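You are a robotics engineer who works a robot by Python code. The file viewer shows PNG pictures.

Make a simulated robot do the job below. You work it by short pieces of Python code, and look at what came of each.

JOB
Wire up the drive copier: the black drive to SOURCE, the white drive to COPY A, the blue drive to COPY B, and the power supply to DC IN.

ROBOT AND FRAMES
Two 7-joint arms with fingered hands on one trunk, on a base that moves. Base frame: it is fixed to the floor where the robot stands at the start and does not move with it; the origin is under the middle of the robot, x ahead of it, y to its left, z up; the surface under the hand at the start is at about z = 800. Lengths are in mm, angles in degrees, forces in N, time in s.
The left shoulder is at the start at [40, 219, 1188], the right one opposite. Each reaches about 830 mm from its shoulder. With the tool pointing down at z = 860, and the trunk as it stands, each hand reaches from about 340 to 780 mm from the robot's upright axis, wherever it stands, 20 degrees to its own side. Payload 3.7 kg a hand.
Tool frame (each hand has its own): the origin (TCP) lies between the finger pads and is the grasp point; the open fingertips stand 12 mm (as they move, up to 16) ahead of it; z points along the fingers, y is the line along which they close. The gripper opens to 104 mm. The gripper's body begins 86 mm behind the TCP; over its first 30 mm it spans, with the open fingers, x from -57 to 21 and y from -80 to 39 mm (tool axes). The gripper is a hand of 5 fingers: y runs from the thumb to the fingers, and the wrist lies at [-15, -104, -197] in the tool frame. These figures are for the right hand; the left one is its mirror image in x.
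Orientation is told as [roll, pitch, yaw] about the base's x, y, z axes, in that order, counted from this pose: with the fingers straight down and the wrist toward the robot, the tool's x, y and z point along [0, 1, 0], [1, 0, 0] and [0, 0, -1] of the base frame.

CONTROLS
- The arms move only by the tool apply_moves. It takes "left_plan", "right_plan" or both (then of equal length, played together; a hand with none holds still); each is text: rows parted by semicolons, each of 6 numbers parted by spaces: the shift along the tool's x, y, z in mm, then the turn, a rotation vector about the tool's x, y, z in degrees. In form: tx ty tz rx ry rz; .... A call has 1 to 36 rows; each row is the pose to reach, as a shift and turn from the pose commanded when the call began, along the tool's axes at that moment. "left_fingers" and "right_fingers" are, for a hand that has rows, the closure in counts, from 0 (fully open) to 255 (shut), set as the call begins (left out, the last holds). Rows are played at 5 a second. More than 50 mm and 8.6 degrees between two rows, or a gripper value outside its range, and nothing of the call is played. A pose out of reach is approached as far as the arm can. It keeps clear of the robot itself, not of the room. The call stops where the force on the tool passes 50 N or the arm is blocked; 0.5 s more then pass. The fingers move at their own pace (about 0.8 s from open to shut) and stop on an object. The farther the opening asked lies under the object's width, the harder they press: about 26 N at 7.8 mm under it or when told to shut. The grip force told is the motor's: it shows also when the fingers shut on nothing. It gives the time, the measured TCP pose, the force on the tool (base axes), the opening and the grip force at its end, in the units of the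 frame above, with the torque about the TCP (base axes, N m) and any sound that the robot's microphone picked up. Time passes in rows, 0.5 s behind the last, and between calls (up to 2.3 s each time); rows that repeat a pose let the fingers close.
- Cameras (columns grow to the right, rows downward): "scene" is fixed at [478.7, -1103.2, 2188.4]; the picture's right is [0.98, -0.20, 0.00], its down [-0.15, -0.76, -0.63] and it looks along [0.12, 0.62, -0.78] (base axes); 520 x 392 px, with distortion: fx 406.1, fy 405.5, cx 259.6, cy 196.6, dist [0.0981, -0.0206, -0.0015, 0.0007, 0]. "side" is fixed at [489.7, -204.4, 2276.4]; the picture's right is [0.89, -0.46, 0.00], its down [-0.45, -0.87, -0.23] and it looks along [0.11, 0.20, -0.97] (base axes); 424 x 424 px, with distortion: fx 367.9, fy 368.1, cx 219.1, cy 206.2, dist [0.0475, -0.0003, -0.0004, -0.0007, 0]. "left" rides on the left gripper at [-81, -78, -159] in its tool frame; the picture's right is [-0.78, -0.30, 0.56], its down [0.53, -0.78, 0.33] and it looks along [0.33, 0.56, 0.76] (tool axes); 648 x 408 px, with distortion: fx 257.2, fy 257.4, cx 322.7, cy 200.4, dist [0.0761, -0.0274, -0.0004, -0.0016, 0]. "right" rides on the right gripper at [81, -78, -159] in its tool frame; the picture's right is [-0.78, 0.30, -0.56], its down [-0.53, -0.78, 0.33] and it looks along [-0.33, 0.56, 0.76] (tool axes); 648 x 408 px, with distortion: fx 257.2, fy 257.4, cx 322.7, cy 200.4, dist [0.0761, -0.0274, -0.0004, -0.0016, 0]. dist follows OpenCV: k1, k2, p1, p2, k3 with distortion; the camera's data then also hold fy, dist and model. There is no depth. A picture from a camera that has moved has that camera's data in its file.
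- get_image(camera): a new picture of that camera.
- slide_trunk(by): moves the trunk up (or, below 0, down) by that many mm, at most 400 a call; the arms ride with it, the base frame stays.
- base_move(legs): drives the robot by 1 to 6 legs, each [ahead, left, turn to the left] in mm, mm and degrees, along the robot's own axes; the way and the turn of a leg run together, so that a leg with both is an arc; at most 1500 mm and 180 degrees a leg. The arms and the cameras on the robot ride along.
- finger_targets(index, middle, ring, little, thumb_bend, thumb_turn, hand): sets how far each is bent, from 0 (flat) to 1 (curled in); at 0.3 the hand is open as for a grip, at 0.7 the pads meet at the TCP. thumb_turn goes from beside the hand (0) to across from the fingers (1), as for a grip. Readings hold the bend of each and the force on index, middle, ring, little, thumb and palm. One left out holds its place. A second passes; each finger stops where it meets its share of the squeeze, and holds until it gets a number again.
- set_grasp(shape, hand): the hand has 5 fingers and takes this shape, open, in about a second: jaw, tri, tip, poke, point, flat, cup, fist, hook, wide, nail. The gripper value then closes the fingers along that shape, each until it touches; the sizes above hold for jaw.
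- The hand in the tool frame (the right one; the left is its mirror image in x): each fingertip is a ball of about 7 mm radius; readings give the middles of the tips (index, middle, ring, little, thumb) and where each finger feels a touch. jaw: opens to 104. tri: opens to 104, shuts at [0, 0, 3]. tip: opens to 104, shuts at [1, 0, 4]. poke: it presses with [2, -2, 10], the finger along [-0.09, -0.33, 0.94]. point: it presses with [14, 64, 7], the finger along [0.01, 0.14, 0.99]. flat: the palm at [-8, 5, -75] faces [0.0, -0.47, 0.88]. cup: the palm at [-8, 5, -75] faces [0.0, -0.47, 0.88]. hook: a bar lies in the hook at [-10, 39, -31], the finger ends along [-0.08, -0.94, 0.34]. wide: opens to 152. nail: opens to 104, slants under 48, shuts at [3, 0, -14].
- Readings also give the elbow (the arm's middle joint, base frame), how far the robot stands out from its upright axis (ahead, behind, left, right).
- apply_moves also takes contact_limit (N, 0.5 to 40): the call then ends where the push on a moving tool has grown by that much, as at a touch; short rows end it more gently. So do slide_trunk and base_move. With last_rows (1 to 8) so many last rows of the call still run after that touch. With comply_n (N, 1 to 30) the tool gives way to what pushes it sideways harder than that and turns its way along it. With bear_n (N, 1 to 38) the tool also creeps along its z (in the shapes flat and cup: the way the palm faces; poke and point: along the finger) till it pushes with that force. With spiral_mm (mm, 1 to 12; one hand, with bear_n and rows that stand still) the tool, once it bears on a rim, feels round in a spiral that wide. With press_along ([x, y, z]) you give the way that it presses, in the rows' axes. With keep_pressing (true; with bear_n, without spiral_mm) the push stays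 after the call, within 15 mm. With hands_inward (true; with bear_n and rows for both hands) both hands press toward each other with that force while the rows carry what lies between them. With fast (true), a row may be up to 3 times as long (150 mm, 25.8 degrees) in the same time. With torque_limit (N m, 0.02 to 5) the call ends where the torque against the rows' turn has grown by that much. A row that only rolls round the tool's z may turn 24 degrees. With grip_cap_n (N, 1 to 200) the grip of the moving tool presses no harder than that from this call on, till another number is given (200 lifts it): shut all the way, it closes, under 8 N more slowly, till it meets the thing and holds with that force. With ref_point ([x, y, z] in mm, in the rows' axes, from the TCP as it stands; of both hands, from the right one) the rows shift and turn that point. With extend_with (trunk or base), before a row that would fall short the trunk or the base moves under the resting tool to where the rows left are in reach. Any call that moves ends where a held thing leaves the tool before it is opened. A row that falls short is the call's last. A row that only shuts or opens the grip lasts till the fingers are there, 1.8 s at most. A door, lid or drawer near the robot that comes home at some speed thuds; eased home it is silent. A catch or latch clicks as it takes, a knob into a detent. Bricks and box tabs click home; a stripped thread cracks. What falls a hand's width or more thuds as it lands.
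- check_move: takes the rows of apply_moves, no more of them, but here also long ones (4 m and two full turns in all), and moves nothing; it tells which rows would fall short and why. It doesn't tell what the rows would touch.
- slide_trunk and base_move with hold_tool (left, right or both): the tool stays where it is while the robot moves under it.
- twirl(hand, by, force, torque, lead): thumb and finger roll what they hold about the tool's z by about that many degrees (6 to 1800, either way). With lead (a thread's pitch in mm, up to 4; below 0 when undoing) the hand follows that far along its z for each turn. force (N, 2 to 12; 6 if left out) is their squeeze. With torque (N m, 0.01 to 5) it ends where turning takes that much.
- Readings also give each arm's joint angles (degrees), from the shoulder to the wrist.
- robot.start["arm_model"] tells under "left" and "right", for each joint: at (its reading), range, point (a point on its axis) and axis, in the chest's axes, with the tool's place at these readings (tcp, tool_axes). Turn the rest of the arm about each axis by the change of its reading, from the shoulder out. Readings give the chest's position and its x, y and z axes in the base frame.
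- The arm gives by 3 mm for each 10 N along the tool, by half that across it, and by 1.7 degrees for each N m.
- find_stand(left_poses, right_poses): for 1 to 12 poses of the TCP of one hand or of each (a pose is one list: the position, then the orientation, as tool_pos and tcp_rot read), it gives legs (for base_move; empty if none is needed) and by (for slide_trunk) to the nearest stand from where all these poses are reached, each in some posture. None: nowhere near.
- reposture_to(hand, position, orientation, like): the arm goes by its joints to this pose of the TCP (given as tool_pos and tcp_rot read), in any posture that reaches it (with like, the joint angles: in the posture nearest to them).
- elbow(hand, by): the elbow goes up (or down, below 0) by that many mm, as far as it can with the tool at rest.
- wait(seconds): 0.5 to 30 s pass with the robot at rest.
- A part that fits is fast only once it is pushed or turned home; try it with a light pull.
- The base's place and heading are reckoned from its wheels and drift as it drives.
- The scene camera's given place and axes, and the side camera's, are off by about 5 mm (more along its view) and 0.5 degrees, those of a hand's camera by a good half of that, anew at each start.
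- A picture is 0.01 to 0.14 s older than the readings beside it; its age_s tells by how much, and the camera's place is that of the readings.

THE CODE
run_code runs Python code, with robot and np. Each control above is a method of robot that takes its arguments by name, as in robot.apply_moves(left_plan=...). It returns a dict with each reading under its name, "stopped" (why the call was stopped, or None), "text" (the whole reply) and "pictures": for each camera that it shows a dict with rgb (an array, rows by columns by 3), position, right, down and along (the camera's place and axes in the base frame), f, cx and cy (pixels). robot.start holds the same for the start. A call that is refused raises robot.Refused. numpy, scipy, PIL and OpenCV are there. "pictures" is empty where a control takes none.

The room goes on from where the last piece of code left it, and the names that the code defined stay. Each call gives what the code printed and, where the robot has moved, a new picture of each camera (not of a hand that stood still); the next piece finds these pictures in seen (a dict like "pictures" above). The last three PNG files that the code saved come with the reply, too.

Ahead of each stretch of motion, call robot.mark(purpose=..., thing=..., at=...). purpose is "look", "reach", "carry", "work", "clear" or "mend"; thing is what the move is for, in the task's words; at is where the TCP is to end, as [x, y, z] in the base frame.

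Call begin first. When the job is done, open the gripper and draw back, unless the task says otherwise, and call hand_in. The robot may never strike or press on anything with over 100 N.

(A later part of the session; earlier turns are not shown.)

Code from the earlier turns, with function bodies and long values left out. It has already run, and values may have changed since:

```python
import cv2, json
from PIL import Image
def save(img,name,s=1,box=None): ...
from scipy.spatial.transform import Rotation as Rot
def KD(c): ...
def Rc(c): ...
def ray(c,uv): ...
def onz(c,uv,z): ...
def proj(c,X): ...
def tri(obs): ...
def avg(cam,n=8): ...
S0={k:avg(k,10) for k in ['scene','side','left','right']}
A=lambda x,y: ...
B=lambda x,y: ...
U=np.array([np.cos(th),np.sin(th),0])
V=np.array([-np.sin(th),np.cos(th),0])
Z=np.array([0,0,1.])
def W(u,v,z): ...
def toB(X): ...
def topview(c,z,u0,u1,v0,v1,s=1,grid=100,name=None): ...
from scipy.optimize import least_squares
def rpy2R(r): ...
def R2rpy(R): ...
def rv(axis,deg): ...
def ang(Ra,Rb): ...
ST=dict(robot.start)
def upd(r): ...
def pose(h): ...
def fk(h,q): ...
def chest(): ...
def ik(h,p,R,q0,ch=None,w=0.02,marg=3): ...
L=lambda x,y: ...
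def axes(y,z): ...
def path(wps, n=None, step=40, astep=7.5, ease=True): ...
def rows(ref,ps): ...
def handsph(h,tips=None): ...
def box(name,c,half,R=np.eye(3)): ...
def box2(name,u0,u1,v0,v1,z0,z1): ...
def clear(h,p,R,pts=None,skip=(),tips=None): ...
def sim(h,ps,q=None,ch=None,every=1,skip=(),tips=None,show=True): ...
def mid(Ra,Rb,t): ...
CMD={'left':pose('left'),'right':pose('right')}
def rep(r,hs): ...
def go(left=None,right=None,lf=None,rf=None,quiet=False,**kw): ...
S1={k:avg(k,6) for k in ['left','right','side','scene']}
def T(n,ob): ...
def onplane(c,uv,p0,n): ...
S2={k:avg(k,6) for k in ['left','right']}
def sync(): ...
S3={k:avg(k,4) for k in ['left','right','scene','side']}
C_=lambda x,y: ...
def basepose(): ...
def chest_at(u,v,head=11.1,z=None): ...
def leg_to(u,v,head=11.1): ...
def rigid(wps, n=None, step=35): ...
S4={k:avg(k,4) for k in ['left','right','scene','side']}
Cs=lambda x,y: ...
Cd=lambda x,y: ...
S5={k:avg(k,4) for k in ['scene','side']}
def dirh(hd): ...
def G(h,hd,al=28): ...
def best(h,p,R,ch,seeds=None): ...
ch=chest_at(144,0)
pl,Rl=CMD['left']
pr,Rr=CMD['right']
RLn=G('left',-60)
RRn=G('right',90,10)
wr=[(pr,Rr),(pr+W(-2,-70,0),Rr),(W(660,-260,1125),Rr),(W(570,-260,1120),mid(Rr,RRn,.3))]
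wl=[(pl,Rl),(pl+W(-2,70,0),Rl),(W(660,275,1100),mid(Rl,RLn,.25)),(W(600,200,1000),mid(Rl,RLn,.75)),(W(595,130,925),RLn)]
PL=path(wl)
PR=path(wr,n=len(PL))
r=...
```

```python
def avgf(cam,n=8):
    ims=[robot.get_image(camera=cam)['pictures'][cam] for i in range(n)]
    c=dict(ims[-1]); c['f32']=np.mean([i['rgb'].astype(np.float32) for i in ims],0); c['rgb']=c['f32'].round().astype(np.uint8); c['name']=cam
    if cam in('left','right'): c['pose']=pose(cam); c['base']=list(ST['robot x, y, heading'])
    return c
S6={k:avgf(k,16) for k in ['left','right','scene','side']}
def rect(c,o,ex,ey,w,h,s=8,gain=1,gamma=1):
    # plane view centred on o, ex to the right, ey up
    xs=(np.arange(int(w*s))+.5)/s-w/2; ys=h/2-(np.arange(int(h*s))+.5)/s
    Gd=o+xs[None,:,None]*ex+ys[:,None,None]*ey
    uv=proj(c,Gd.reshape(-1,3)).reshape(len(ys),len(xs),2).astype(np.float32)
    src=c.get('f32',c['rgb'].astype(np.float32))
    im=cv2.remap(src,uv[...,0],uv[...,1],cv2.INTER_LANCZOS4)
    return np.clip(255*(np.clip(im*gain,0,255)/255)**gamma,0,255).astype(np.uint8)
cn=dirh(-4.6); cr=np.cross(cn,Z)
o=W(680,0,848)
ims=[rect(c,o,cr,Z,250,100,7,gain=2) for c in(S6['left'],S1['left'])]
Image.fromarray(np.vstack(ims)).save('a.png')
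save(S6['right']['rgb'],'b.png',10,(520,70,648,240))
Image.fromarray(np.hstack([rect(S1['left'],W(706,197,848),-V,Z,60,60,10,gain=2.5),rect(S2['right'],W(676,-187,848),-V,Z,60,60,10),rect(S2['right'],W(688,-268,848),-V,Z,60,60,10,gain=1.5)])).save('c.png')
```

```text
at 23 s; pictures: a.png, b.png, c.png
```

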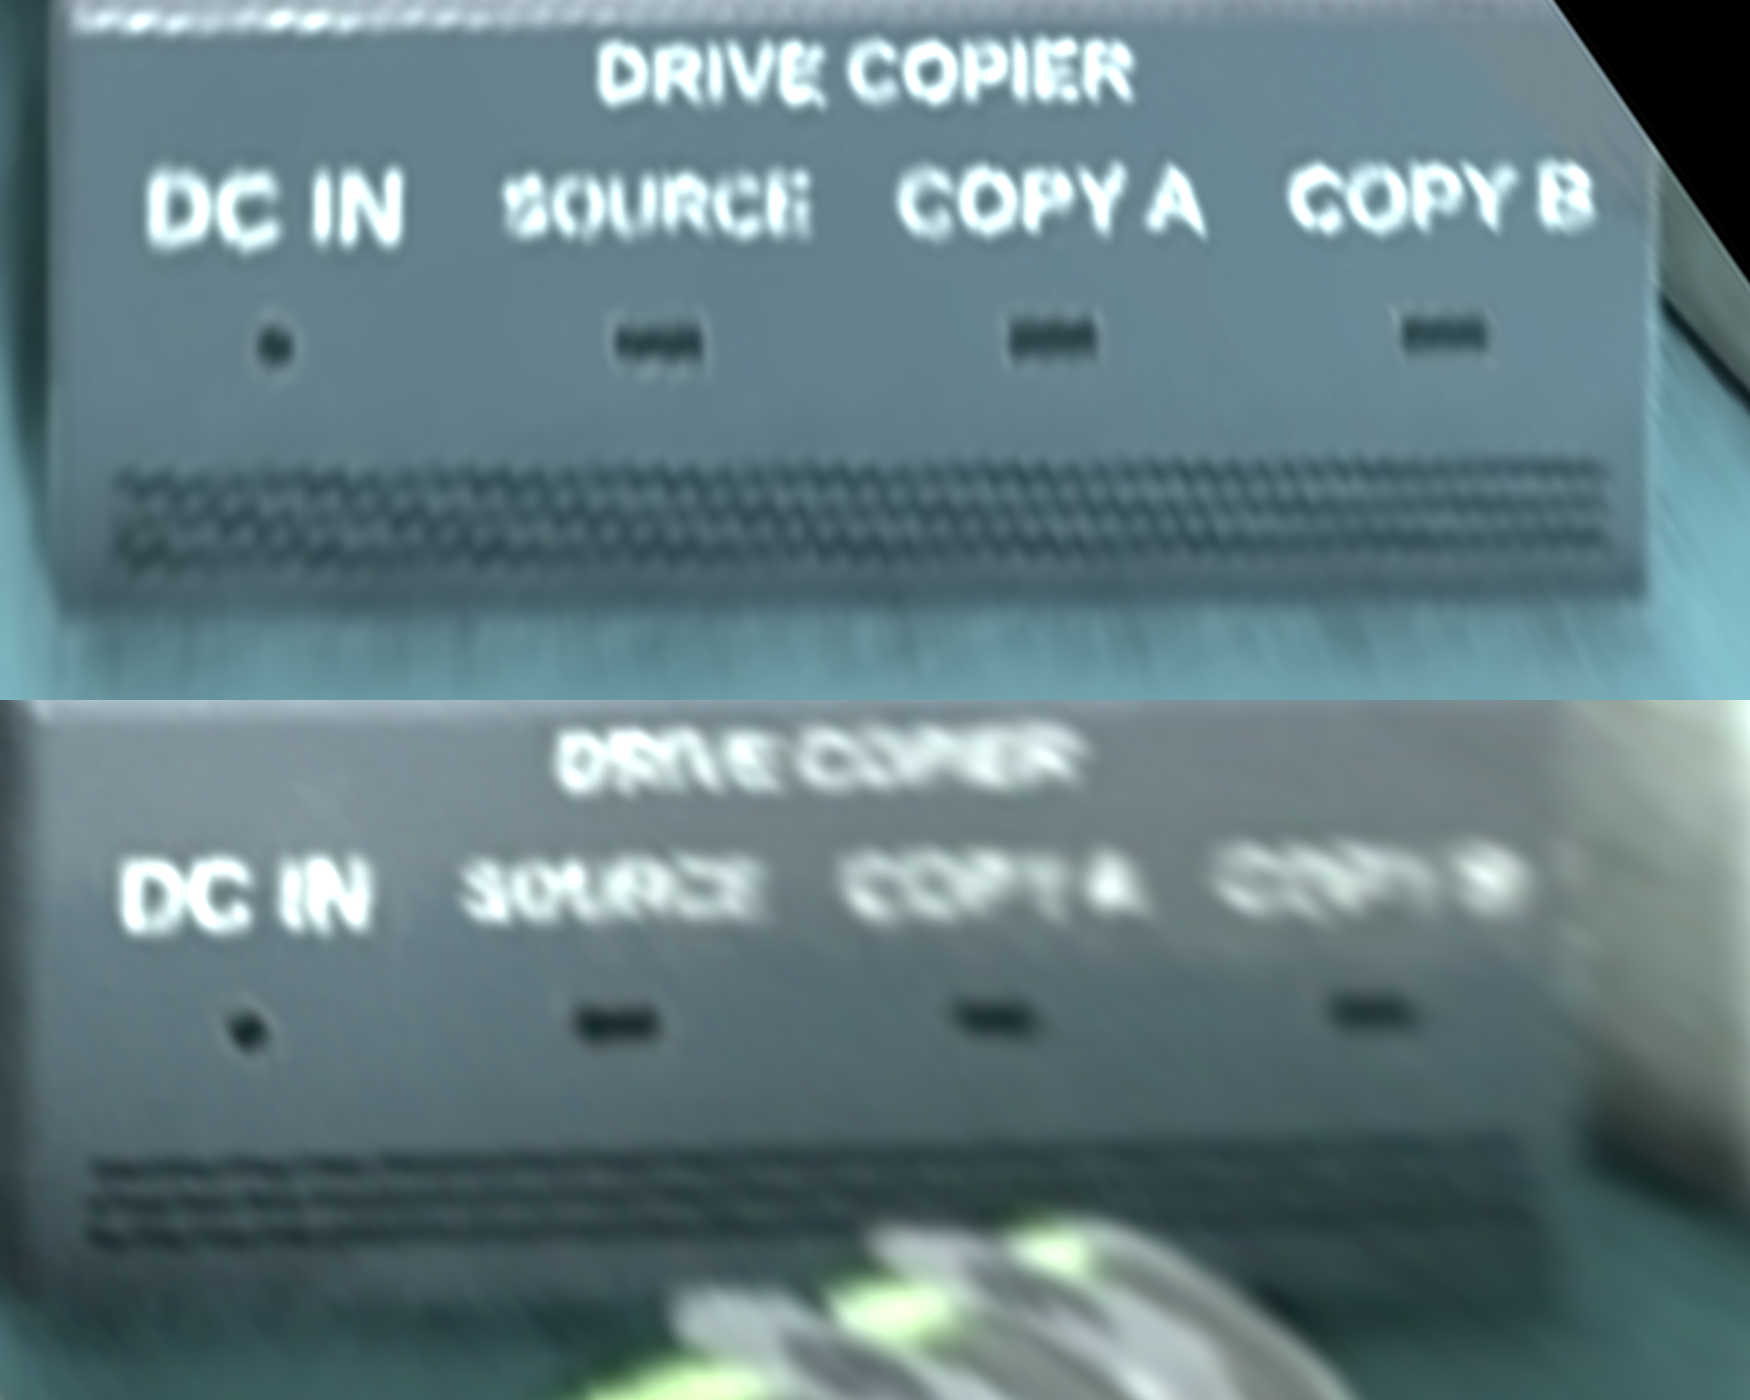

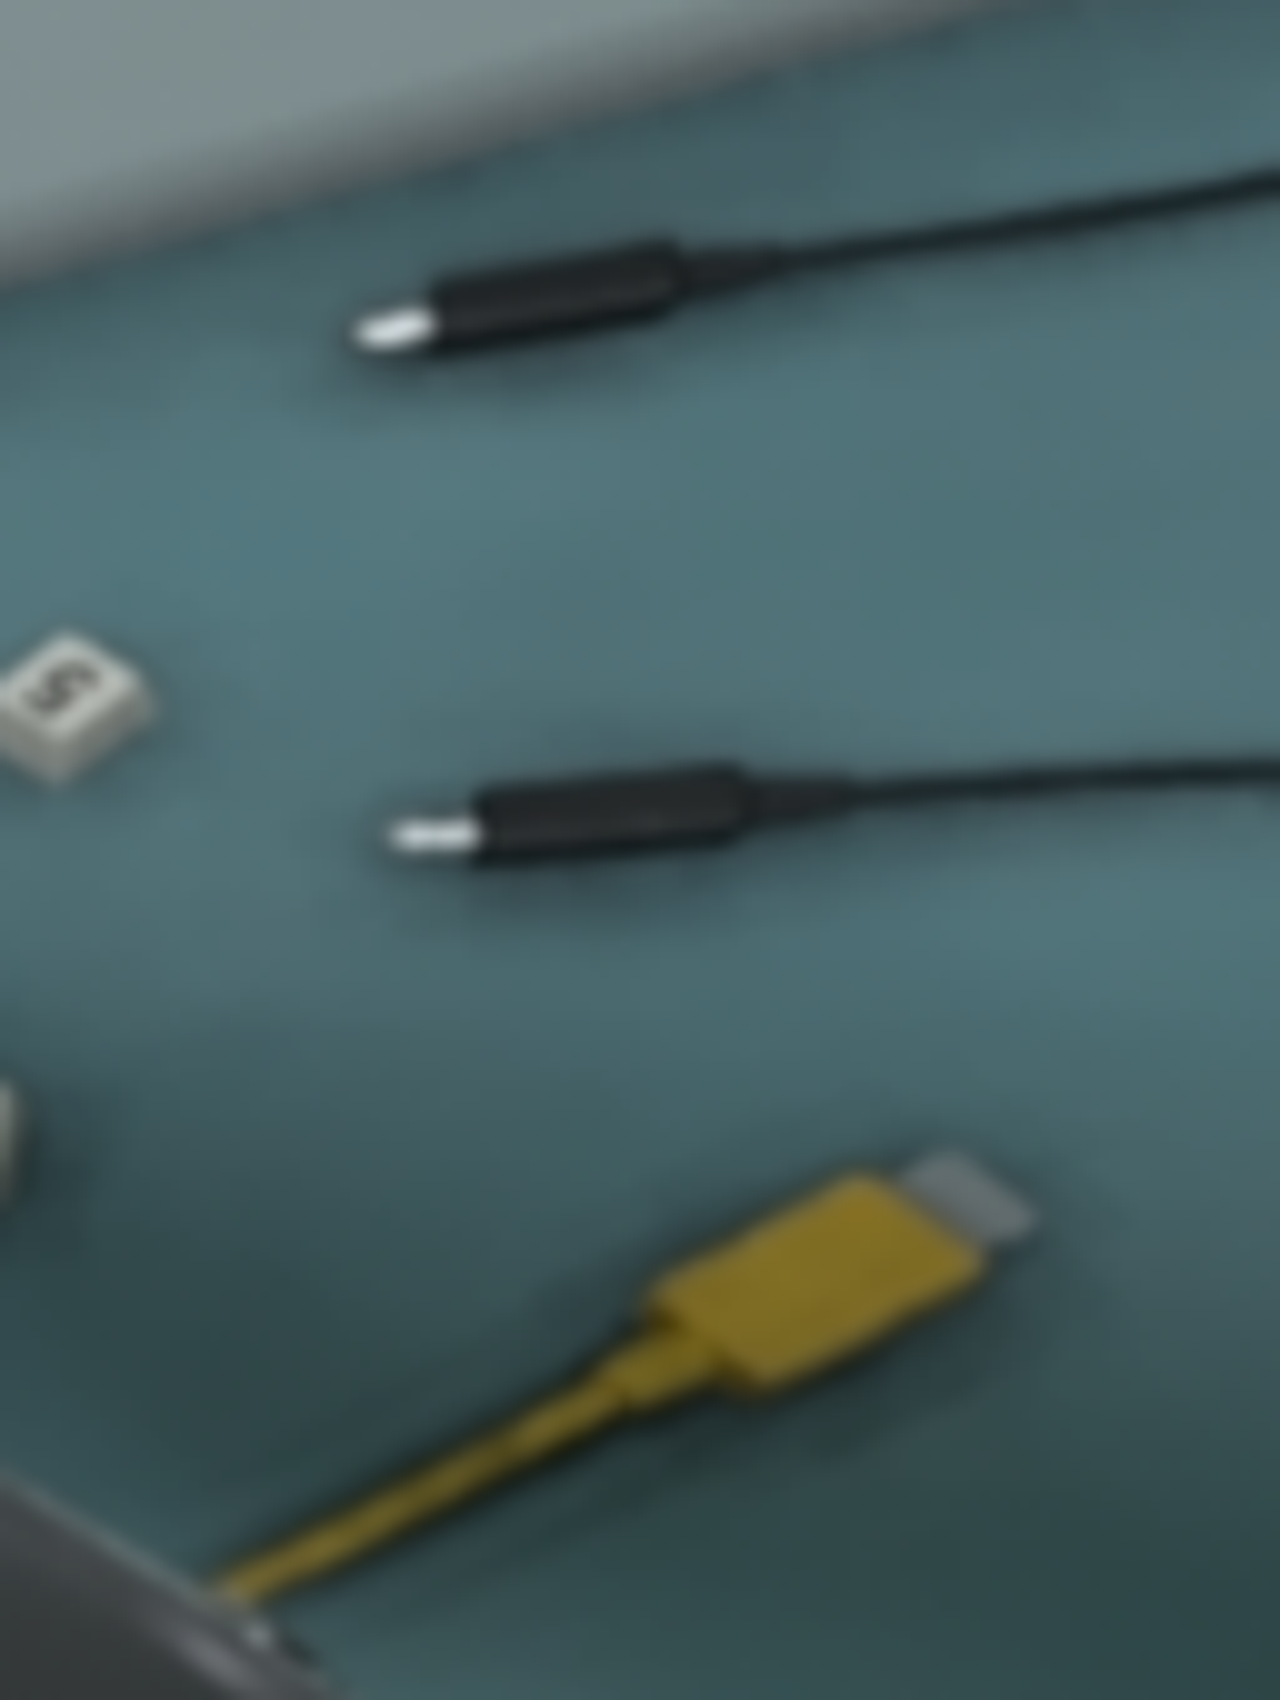

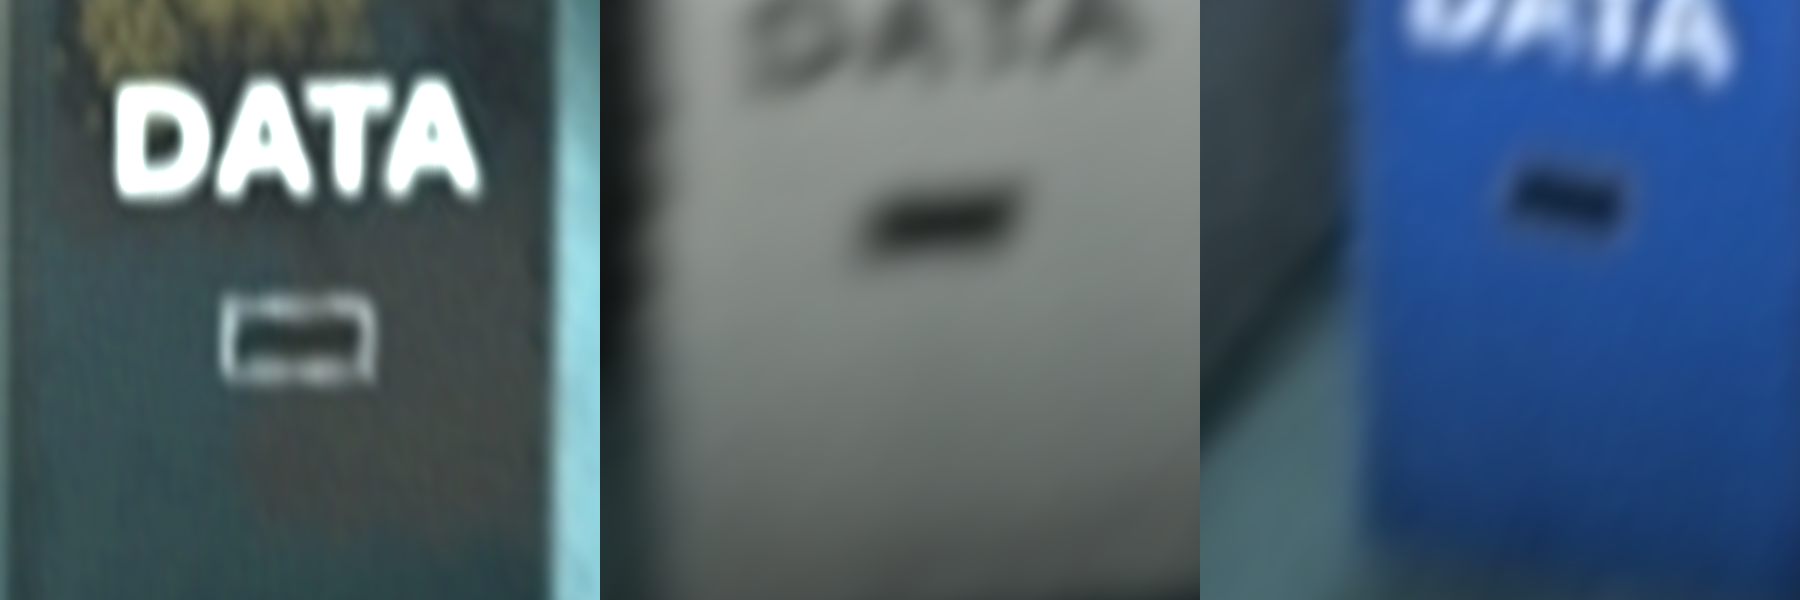

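```python
robot.mark(purpose='reach',thing='yellow data cable, first plug',at=list(map(float,W(691,-491,812))))
lg=leg_to(150,-540);print(lg)
r=upd(robot.base_move(legs=[lg]));rep(r,['left','right']);print(ST['robot x, y, heading'],toB(basepose()[0]),ST['chest position'])
r=upd(robot.set_grasp(shape='nail',hand='left'));print(r['left_fingertips'],r['left_bend'],r['left_finger_gap'])
S7={k:avgf(k,12) for k in ['left','right','scene','side']}
save(S7['left']['rgb'],'a.png',2.5)
```

```text
[6.103172709385145, -554.5692517204886, 0.0]
t 26.7 stopped: None
  left uvz [ 600.8 -410.4  924.4] {'tcp_rot': [-28.2, 0.0, 41.0], 'contact_force': [0.2, 1.3, 0.2], 'torque': [0.02, -0.01, -0.04], 'finger_gap': 41.9, 'finger_force': 0.0, 'finger forces': [0.0, 0.0, 0.0, 0.1, 0.1, 0.1], 'joint angles': [37.7, 40.6, -53.1, 130.3, 17.1, -90.4, 102.3]}
  right uvz [ 571.8 -802.2 1120.5] {'tcp_rot': [64.7, 17.6, 7.3], 'contact_force': [0.0, 0.0, 0.3], 'torque': [-0.04, 0.02, -0.01], 'finger_gap': 42.0, 'finger_force': 0.0, 'finger forces': [0.0, 0.1, 0.0, 0.0, 0.1, 0.0], 'joint angles': [14.6, 63.4, 12.9, 111.0, -74.6, 73.6, -121.5]}
[244.5, -486.5, 11.1] [ 146.3 -524.5    0. ] [246.1, -488.2, 1188.6]
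[[-0.2, 58.0, 2.2], [8.5, -4.0, -44.9], [25.6, -8.6, -51.6], [35.7, -8.1, -57.3], [0.3, -58.3, 1.8]] [0.32, 0.92, 0.93, 0.93, 0.35, 0.98] 90.4
at 62 s; pictures: scene, right, left, side, a.png
```

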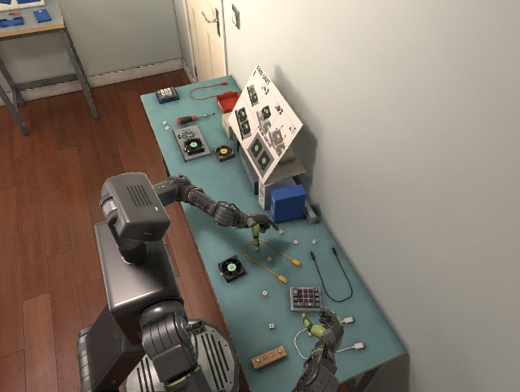

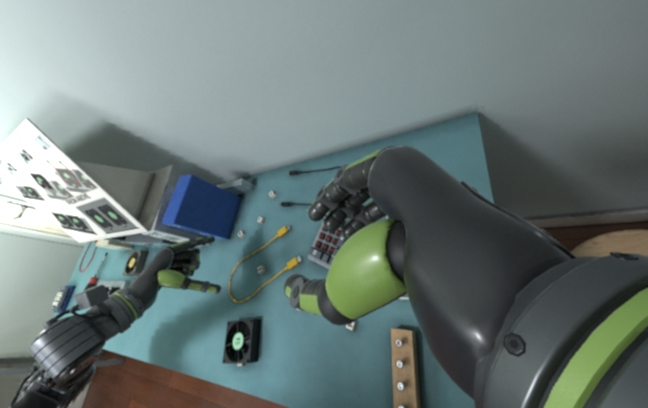

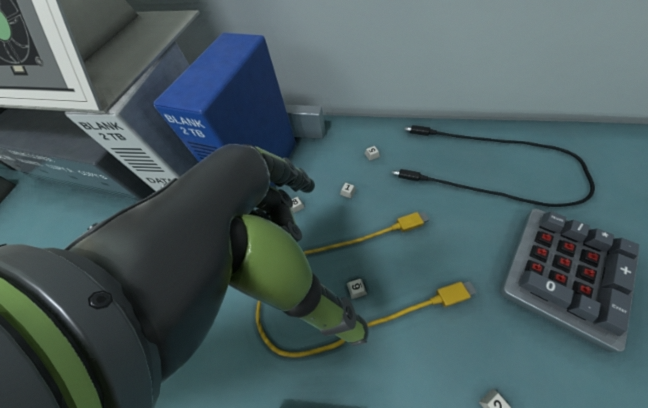

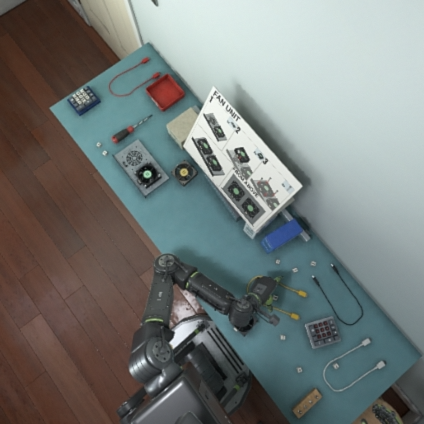

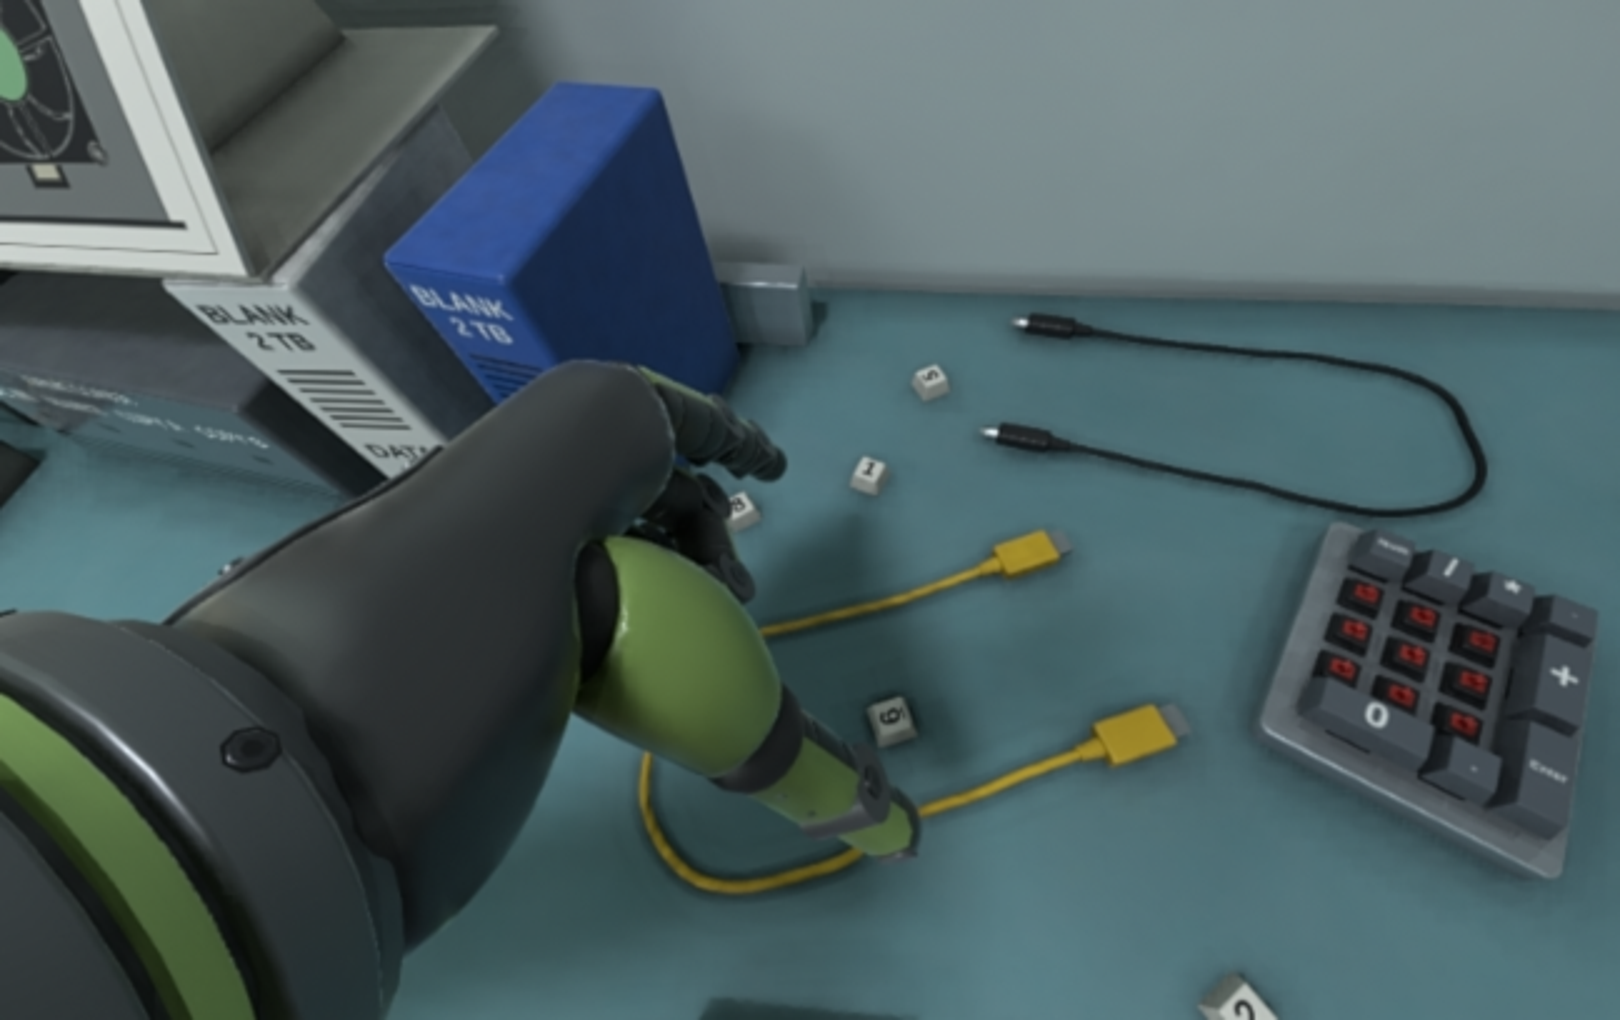

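```python
r=upd(robot.get_image(camera='left'));print(r.get('time'),r['text'][:300])
d=dirh(-60);dl=np.cross(Z,d)
ims=[np.hstack([rect(c,W(*p,810),-dl,d,60,80,8,gain=1.3) for p in[(691,-491),(612,-536)]]) for c in(S7['left'],S7['right'])]
Image.fromarray(np.hstack(ims)).save('a.png')
save(S7['left']['rgb'],'b.png',12,(380,195,490,320))
```

```text
None taken
at 64 s; pictures: a.png, b.png
```

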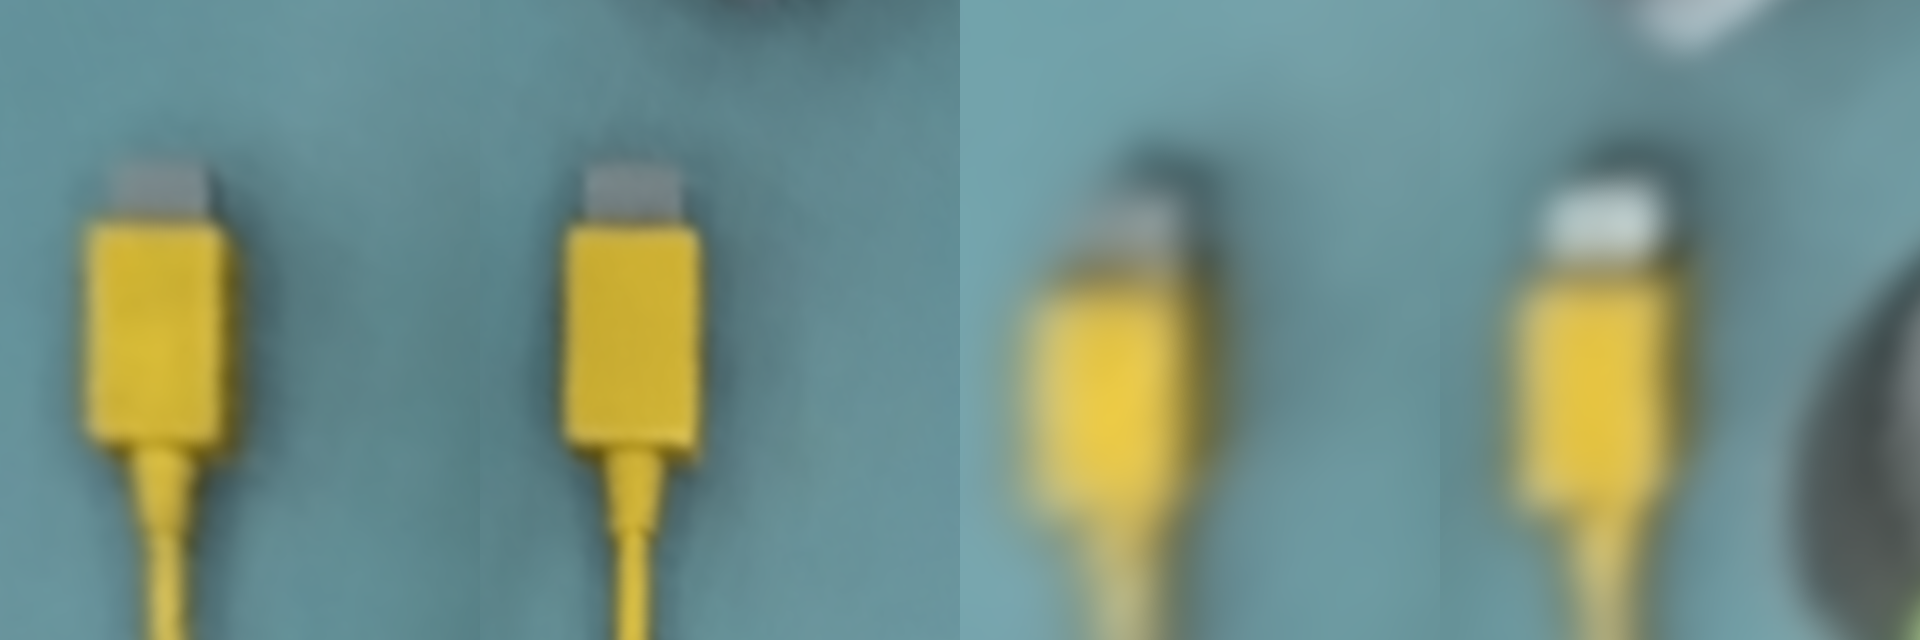

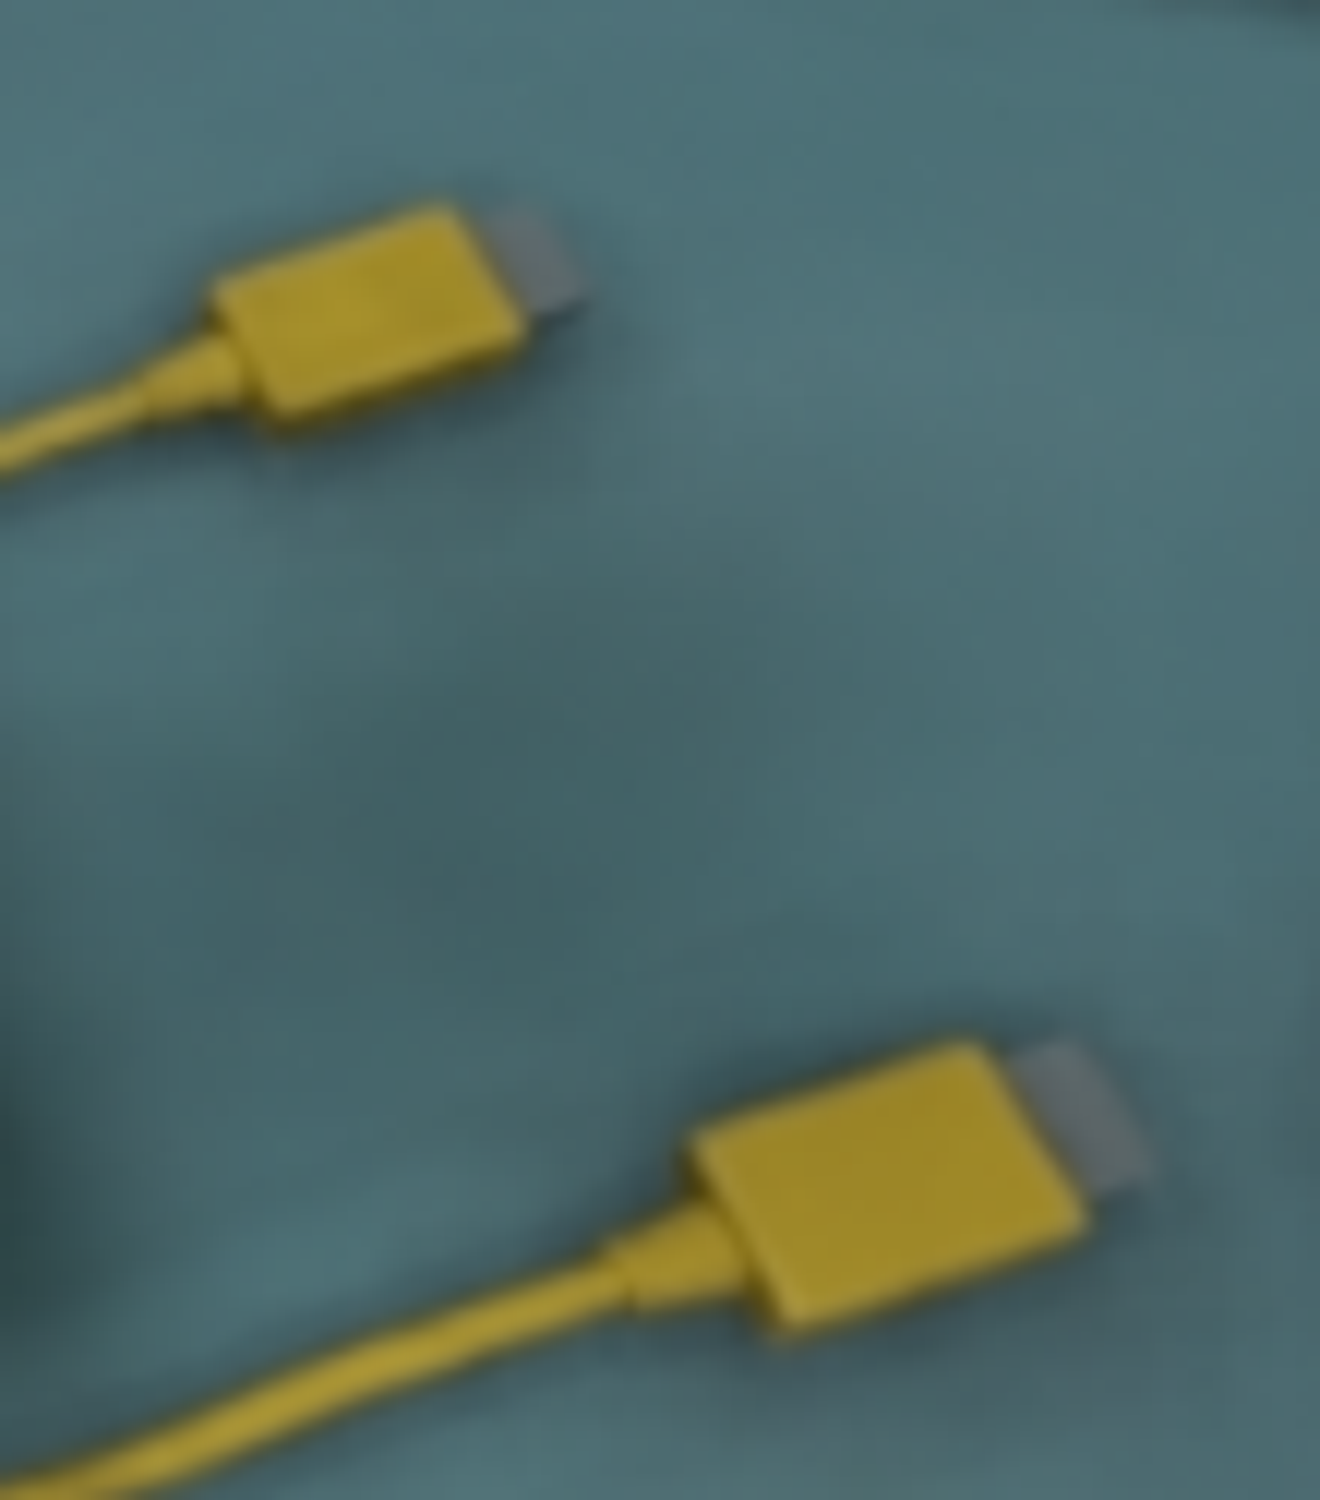

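```python
# nominal camera mounts from the pictures' own data
def mount(c,ps): p,R=ps; return R.T@(c['position']-p), Rc(c)@R
for h in('left','right'):
    for s,ps in((S0,S0['pose'][h]),(S2,S2['pose'][h]),(S3,S3['pose'][h]),(S6,S6[h]['pose']),(S7,S7[h]['pose'])):
        t,M=mount(s[h],ps); print(h,t.round(2),(M*100).ravel().round(1))
VIEWS=[]
def addview(c,name,b,tag):
    c['name']=name;c['b']=b;c['tag']=tag
    if 'f32' not in c: c['f32']=c['rgb'].astype(np.float32)
    c['g']=cv2.cvtColor(c['f32'],cv2.COLOR_RGB2GRAY);VIEWS.append(c)
for tag,s,b in(('S0',S0,0),('S1',S1,0),('S2',S2,0),('S3',S3,0),('S4',S4,0),('S6',S6,1),('S7',S7,2)):
    for h in('left','right'): addview(s[h],h,b,tag)
LM={'k1':(W(733,-406,812),Z,U,26),'k8':(W(700,-341,812),Z,U,26),'k9':(W(603,-438,812),Z,U,26),'k5':(W(805,-432,812),Z,U,26),
'y1':(W(695,-489,810),Z,U,50),'y2':(W(616,-534,810),Z,U,50),'ofan':(W(634,175,827),Z,U,44),'nfan':(W(452,-418,827),Z,U,44),'pfan':(W(505,265,832),Z,U,44),
'dcin':(W(686,86,862),-cn,Z,44),'src':(W(682,30,862),-cn,Z,44),'cpa':(W(677,-25,862),-cn,Z,44),'cpb':(W(673,-81,862),-cn,Z,44),
'wblank':(W(676,-187,945),-dirh(4),Z,44),'bblank':(W(688,-268,945),-dirh(-6),Z,44),'wdata':(W(676,-187,855),-dirh(4),Z,44),'bdata':(W(688,-268,855),-dirh(-6),Z,44),
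'bk1':(W(766,-487,807),Z,U,50),'bk2':(W(853,-500,807),Z,U,50)}
def lmaxes(n,up): return np.cross(up,n),up
sheet=[]
for k,(X,n,up,sz) in LM.items():
    ex,ey=lmaxes(n,up)
    row=[]
    for c in VIEWS:
        vis=(X-c['position'])@c['along']>30
        im=rect(c,X,ex,ey,sz*1.6,sz*1.6,80.01/(sz*1.6),gain=1.3)[:80,:80].copy() if vis else np.zeros((80,80,3),np.uint8)
        cv2.putText(im,k+' '+c['tag']+c['name'][0],(0,9),0,.33,(255,255,0),1);row.append(im)
    sheet.append(np.hstack(row))
Image.fromarray(np.vstack(sheet)).save('a.png')
```

```text
left [ -81.3  -78.4 -160.3] [-77.5 -29.6  55.8  53.5 -77.7  33.2  33.6  55.6  76. ]
left [ -80.4  -77.1 -158.6] [-77.7 -29.5  55.6  53.3 -77.8  33.3  33.4  55.5  76.2]
left [ -80.8  -75.7 -158.9] [-77.4 -29.8  55.8  53.7 -77.7  33.   33.5  55.5  76.2]
left [ -81.4  -78.1 -159.5] [-77.6 -29.7  55.6  53.5 -77.7  33.2  33.3  55.5  76.2]
left [ -82.   -76.5 -158.9] [-77.6 -29.6  55.7  53.5 -77.6  33.4  33.3  55.7  76.1]
right [  80.2  -79.9 -159.3] [-77.4  29.8 -55.9 -53.8 -77.5  33.2 -33.4  55.7  76. ]
right [  81.   -76.3 -160.4] [-77.8  29.5 -55.5 -53.3 -77.8  33.3 -33.4  55.4  76.3]
right [  80.2  -78.2 -159.5] [-77.6  29.6 -55.7 -53.5 -77.6  33.2 -33.4  55.6  76.1]
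right [  80.3  -77.9 -158.8] [-77.6  29.5 -55.8 -53.5 -77.7  33.3 -33.5  55.7  76. ]
right [  80.6  -78.6 -159.4] [-77.6  29.4 -55.8 -53.4 -77.7  33.3 -33.6  55.6  76. ]
at 64 s; pictures: a.png
```

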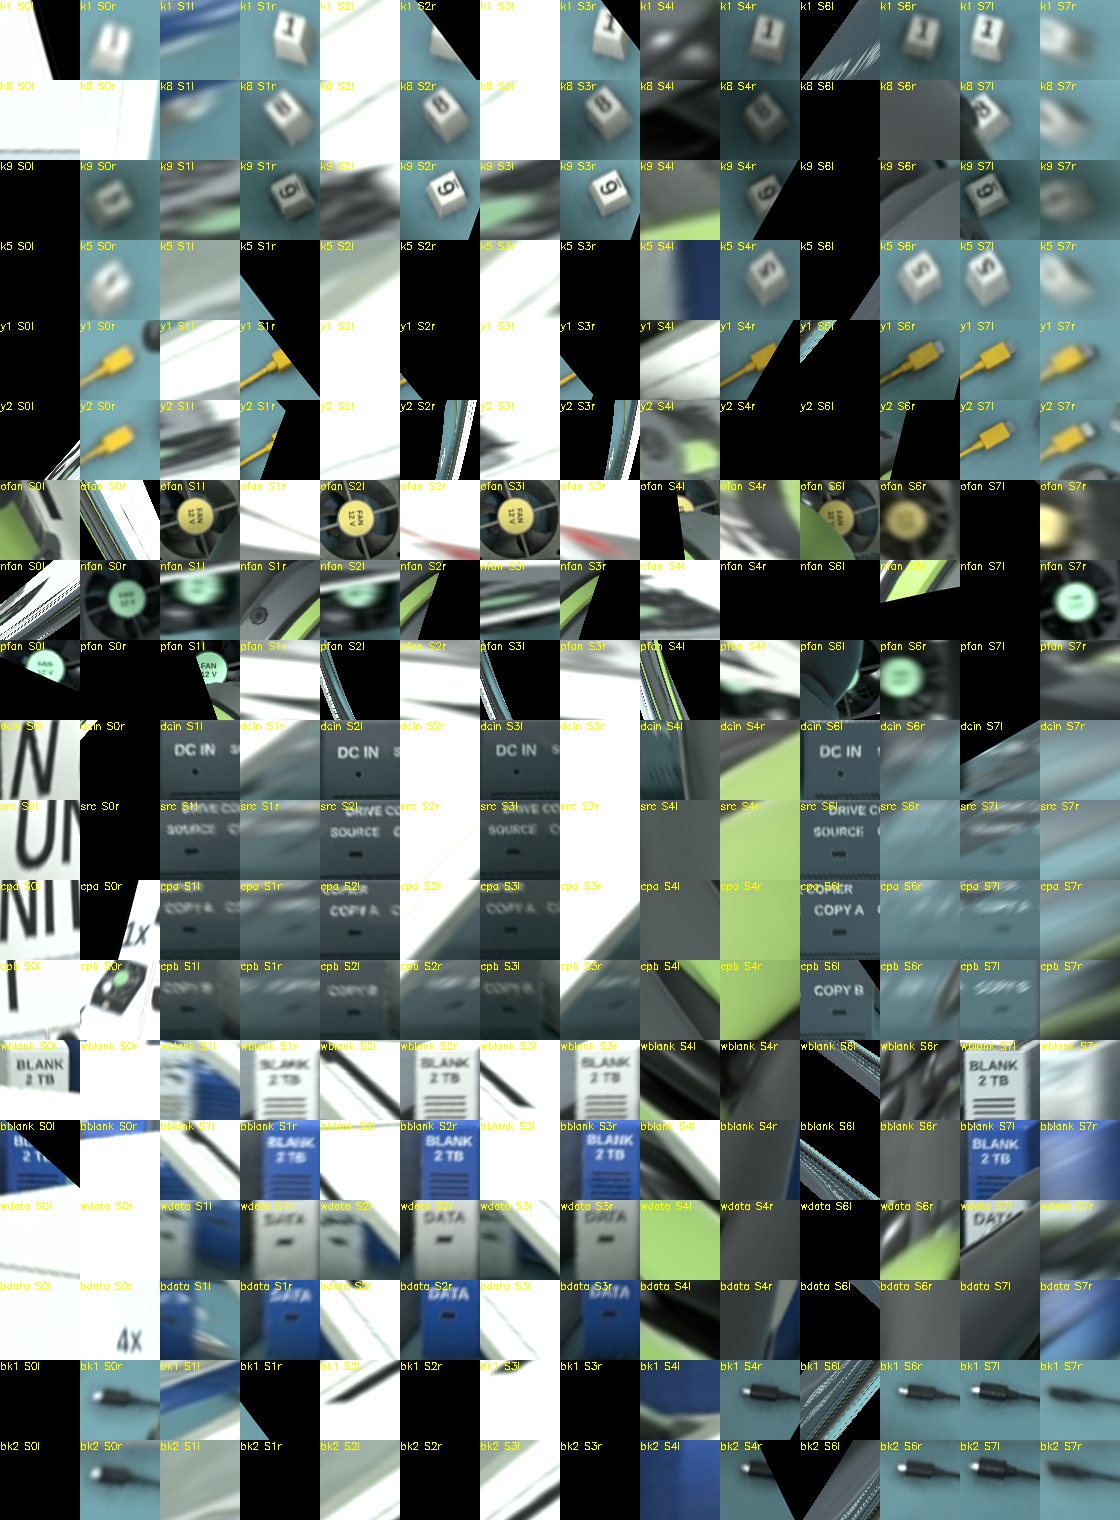

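```python
r=upd(robot.set_grasp(shape='tip',hand='left'));print(r['time'],r['left_fingertips'],r['left_bend'],r['left_finger_gap'])
def patch(c,X,ex,ey,w,h,s):
    xs=(np.arange(int(round(w*s)))+.5)/s-w/2; ys=h/2-(np.arange(int(round(h*s)))+.5)/s
    Gd=X+xs[None,:,None]*ex+ys[:,None,None]*ey
    uv=proj(c,Gd.reshape(-1,3)).reshape(len(ys),len(xs),2).astype(np.float32)
    return cv2.remap(c['g'],uv[...,0],uv[...,1],cv2.INTER_CUBIC,borderMode=cv2.BORDER_REPLICATE)
def match(cr,Xr,c,X,ex,ey,w,h,srch=12,s=3):
    t=cv2.GaussianBlur(patch(cr,Xr,ex,ey,w,h,s),(0,0),1.5); im=cv2.GaussianBlur(patch(c,X,ex,ey,w+2*srch,h+2*srch,s),(0,0),1.5)
    m=cv2.matchTemplate(im,t,cv2.TM_CCOEFF_NORMED); y,x=np.unravel_index(m.argmax(),m.shape)
    if min(x,y)==0 or x==m.shape[1]-1 or y==m.shape[0]-1: return None,0
    dx=.5*(m[y,x-1]-m[y,x+1])/(m[y,x-1]-2*m[y,x]+m[y,x+1]);dy=.5*(m[y-1,x]-m[y+1,x])/(m[y-1,x]-2*m[y,x]+m[y+1,x])
    return proj(c,X+((x+dx)/s-srch)*ex-((y+dy)/s-srch)*ey),float(m[y,x])
# name: reference view, offset of the mark in the sheet's cell (px), patch size, other views
SEL={'k1':(12,(28,30),(13,13),[3,7,9,11]),'k8':(5,(42,26),(13,13),[3,7,9]),'k9':(12,(30,30),(13,13),[3,5,7]),'k5':(12,(27,30),(13,13),[9,11]),
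'y1':(12,(38,38),(34,34),[1,9,11,13]),'y2':(12,(33,36),(34,34),[1,13]),'ofan':(4,(35,36),(36,36),[2,6,11]),
'dcin':(10,(40,40),(44,36),[2,4,6]),'src':(10,(39,40),(48,36),[2,4,6]),'cpa':(10,(40,40),(48,36),[2,4,6,12]),'cpb':(10,(40,40),(48,36),[2,4,6,12,5]),
'wblank':(12,(33,30),(44,30),[0,3,5,7]),'bblank':(12,(38,28),(42,30),[3,5,7]),'wdata':(5,(45,30),(40,34),[3,7]),'bdata':(5,(50,22),(40,34),[3,7]),
'bk1':(12,(32,31),(40,20),[1,9,11,13]),'bk2':(12,(32,29),(40,20),[1,11,13])}
OBS=[];XL={}
for k,(iv,off,(w,h),oth) in SEL.items():
    X,n,up,sz=LM[k];ex,ey=lmaxes(n,up);Xr=X+((off[0]-40)*ex-(off[1]-40)*ey)*sz*1.6/80
    XL[k]=Xr;OBS.append((iv,k,proj(VIEWS[iv],Xr)));o=[]
    for j in oth:
        uv,sc=match(VIEWS[iv],Xr,VIEWS[j],Xr,ex,ey,w,h,srch=14);o.append((j,round(sc,2)))
        if sc>.72: OBS.append((j,k,uv))
    print(k,o)
def corr(c,par,dp=None):
    # par: mount fix (camera axes: mm, deg) per hand, base drift per stand
    m=par['m'][c['name']]; Rw=Rc(c).T; p=c['position']+Rw@m[:3]; Rw=Rw@Rot.from_rotvec(np.radians(m[3:])).as_matrix()
    if dp is not None: p=p+dp[:3]; Rw=Rot.from_rotvec(np.radians(dp[3:])).as_matrix()@Rw
    if par.get('b') and c['b'] in par['b']:
        b=par['b'][c['b']]; Rb=rv(Z,b[2]); o=np.r_[BASES[c['b']],0]; p=Rb@(p-o)+o+np.r_[b[:2],0]; Rw=Rb@Rw
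    d=dict(c);d['position']=p;d['right'],d['down'],d['along']=Rw.T;return d
BASES={0:np.array([4.5,-1.2]),1:np.array([138.5,42.1]),2:np.array([244.5,-486.5])}
def BA(show=True):
    ks=sorted({o[1] for o in OBS});vs=sorted({o[0] for o in OBS});bs=sorted({VIEWS[v]['b'] for v in vs}-{0})
    def unp(x):
        par={'m':{'left':x[:6],'right':x[6:12]},'b':{b:x[12+3*i:15+3*i] for i,b in enumerate(bs)}};n=12+3*len(bs)
        return par,x[n:n+6*len(vs)].reshape(-1,6),x[n+6*len(vs):].reshape(-1,3)
    byv={v:[(ks.index(o[1]),o[2]) for o in OBS if o[0]==v] for v in vs}
    def f(x):
        par,dp,Xs=unp(x);res=[]
        for i,v in enumerate(vs):
            c=corr(VIEWS[v],par,dp[i]);res.append(((proj(c,Xs[[j for j,_ in byv[v]]]).reshape(-1,2)-np.array([u for _,u in byv[v]]))/.25).ravel())
        res+=[x[:12]/np.tile([2.5,2.5,3.5,.3,.3,.3],2),(dp/[.8,.8,.8,.12,.12,.12]).ravel()]+[par['b'][b]/[8,8,.6] for b in bs]
        return np.concatenate(res)
    x0=np.r_[np.zeros(12+3*len(bs)+6*len(vs)),np.array([XL[k] for k in ks]).ravel()]
    s=least_squares(f,x0,loss='soft_l1',f_scale=2);par,dp,Xs=unp(s.x)
    sd=np.sqrt(np.diag(np.linalg.inv(s.jac.T@s.jac)))
    if show:
        with np.printoptions(precision=2): print(par,'\nsd',sd[:12+3*len(bs)],'\nrms px',np.sqrt(np.mean(s.fun[:2*len(OBS)]**2))*.25,'dp rms',np.sqrt((dp**2).mean(0)))
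    return par,{v:dp[i] for i,v in enumerate(vs)},{k:Xs[i] for i,k in enumerate(ks)}
PAR,DP,XB=BA()
for k in XB: print(k,toB(XB[k]))
```

```text
67.1 [[-0.2, 58.0, 2.2], [9.5, -4.7, -47.1], [24.1, -7.0, -55.4], [36.2, -7.9, -61.9], [0.2, -59.8, 1.8]] [0.31, 0.93, 0.95, 0.96, 0.3, 0.97] 96.8
k1 [(3, 0.98), (7, 0.92), (9, 0.97), (11, 0.96)]
k8 [(3, 0.97), (7, 0.99), (9, 0.95)]
k9 [(3, 0.96), (5, 0.95), (7, 0.95)]
k5 [(9, 0.94), (11, 0.95)]
y1 [(1, 0.97), (9, 0.54), (11, 0.93), (13, 0.93)]
y2 [(1, 0.94), (13, 0.9)]
ofan [(2, 0.98), (6, 1.0), (11, 0.92)]
dcin [(2, 0.94), (4, 0.97), (6, 0.95)]
src [(2, 0.92), (4, 0.94), (6, 0.92)]
cpa [(2, 0.87), (4, 0.92), (6, 0.89), (12, 0.85)]
cpb [(2, 0.85), (4, 0.88), (6, 0.86), (12, 0.86), (5, 0)]
wblank [(0, 0.94), (3, 0.91), (5, 0.95), (7, 0.95)]
bblank [(3, 0.95), (5, 0.98), (7, 0.98)]
wdata [(3, 0.97), (7, 0.97)]
bdata [(3, 0.98), (7, 0.99)]
bk1 [(1, 0.92), (9, 0.98), (11, 0.96), (13, 0.64)]
bk2 [(1, 0.91), (11, 0.95), (13, 0.58)]
{'m': {'left': array([ 1.22,  1.03,  1.08, -0.39, -0.15, -0.05]), 'right': array([ 2.1 ,  1.06,  5.01, -0.  ,  0.27,  0.06])}, 'b': {1: array([ 1.12,  0.83, -0.13]), 2: array([ 3.1 , -7.97, -0.08])}} 
sd [1.34 1.7  1.69 0.18 0.18 0.19 1.6  1.83 1.89 0.15 0.16 0.16 1.14 1.72 0.14 2.1  3.18 0.24] 
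rms px 0.045376127312132426 dp rms [0.4  0.29 0.24 0.04 0.04 0.02]
bblank [ 692.3 -271.1  948.7]
bdata [ 692.8 -269.5  858. ]
bk1 [ 771.8 -488.2  806.3]
bk2 [ 859.6 -500.9  806.1]
cpa [679.3 -27.6 856.1]
cpb [675.3 -84.4 856.1]
dcin [686.4  84.9 858.9]
k1 [ 736.1 -409.9  810.6]
k5 [ 806.4 -435.   811.2]
k8 [ 702.8 -342.9  810.8]
k9 [ 607.5 -442.7  809.3]
ofan [637.2 177.2 825.6]
src [682.7  29.7 858.7]
wblank [ 677.8 -186.1  948.4]
wdata [ 677.8 -187.1  854.9]
y1 [ 694.1 -496.3  811. ]
y2 [ 618.5 -536.1  810.6]
at 68 s; pictures: scene, side
```

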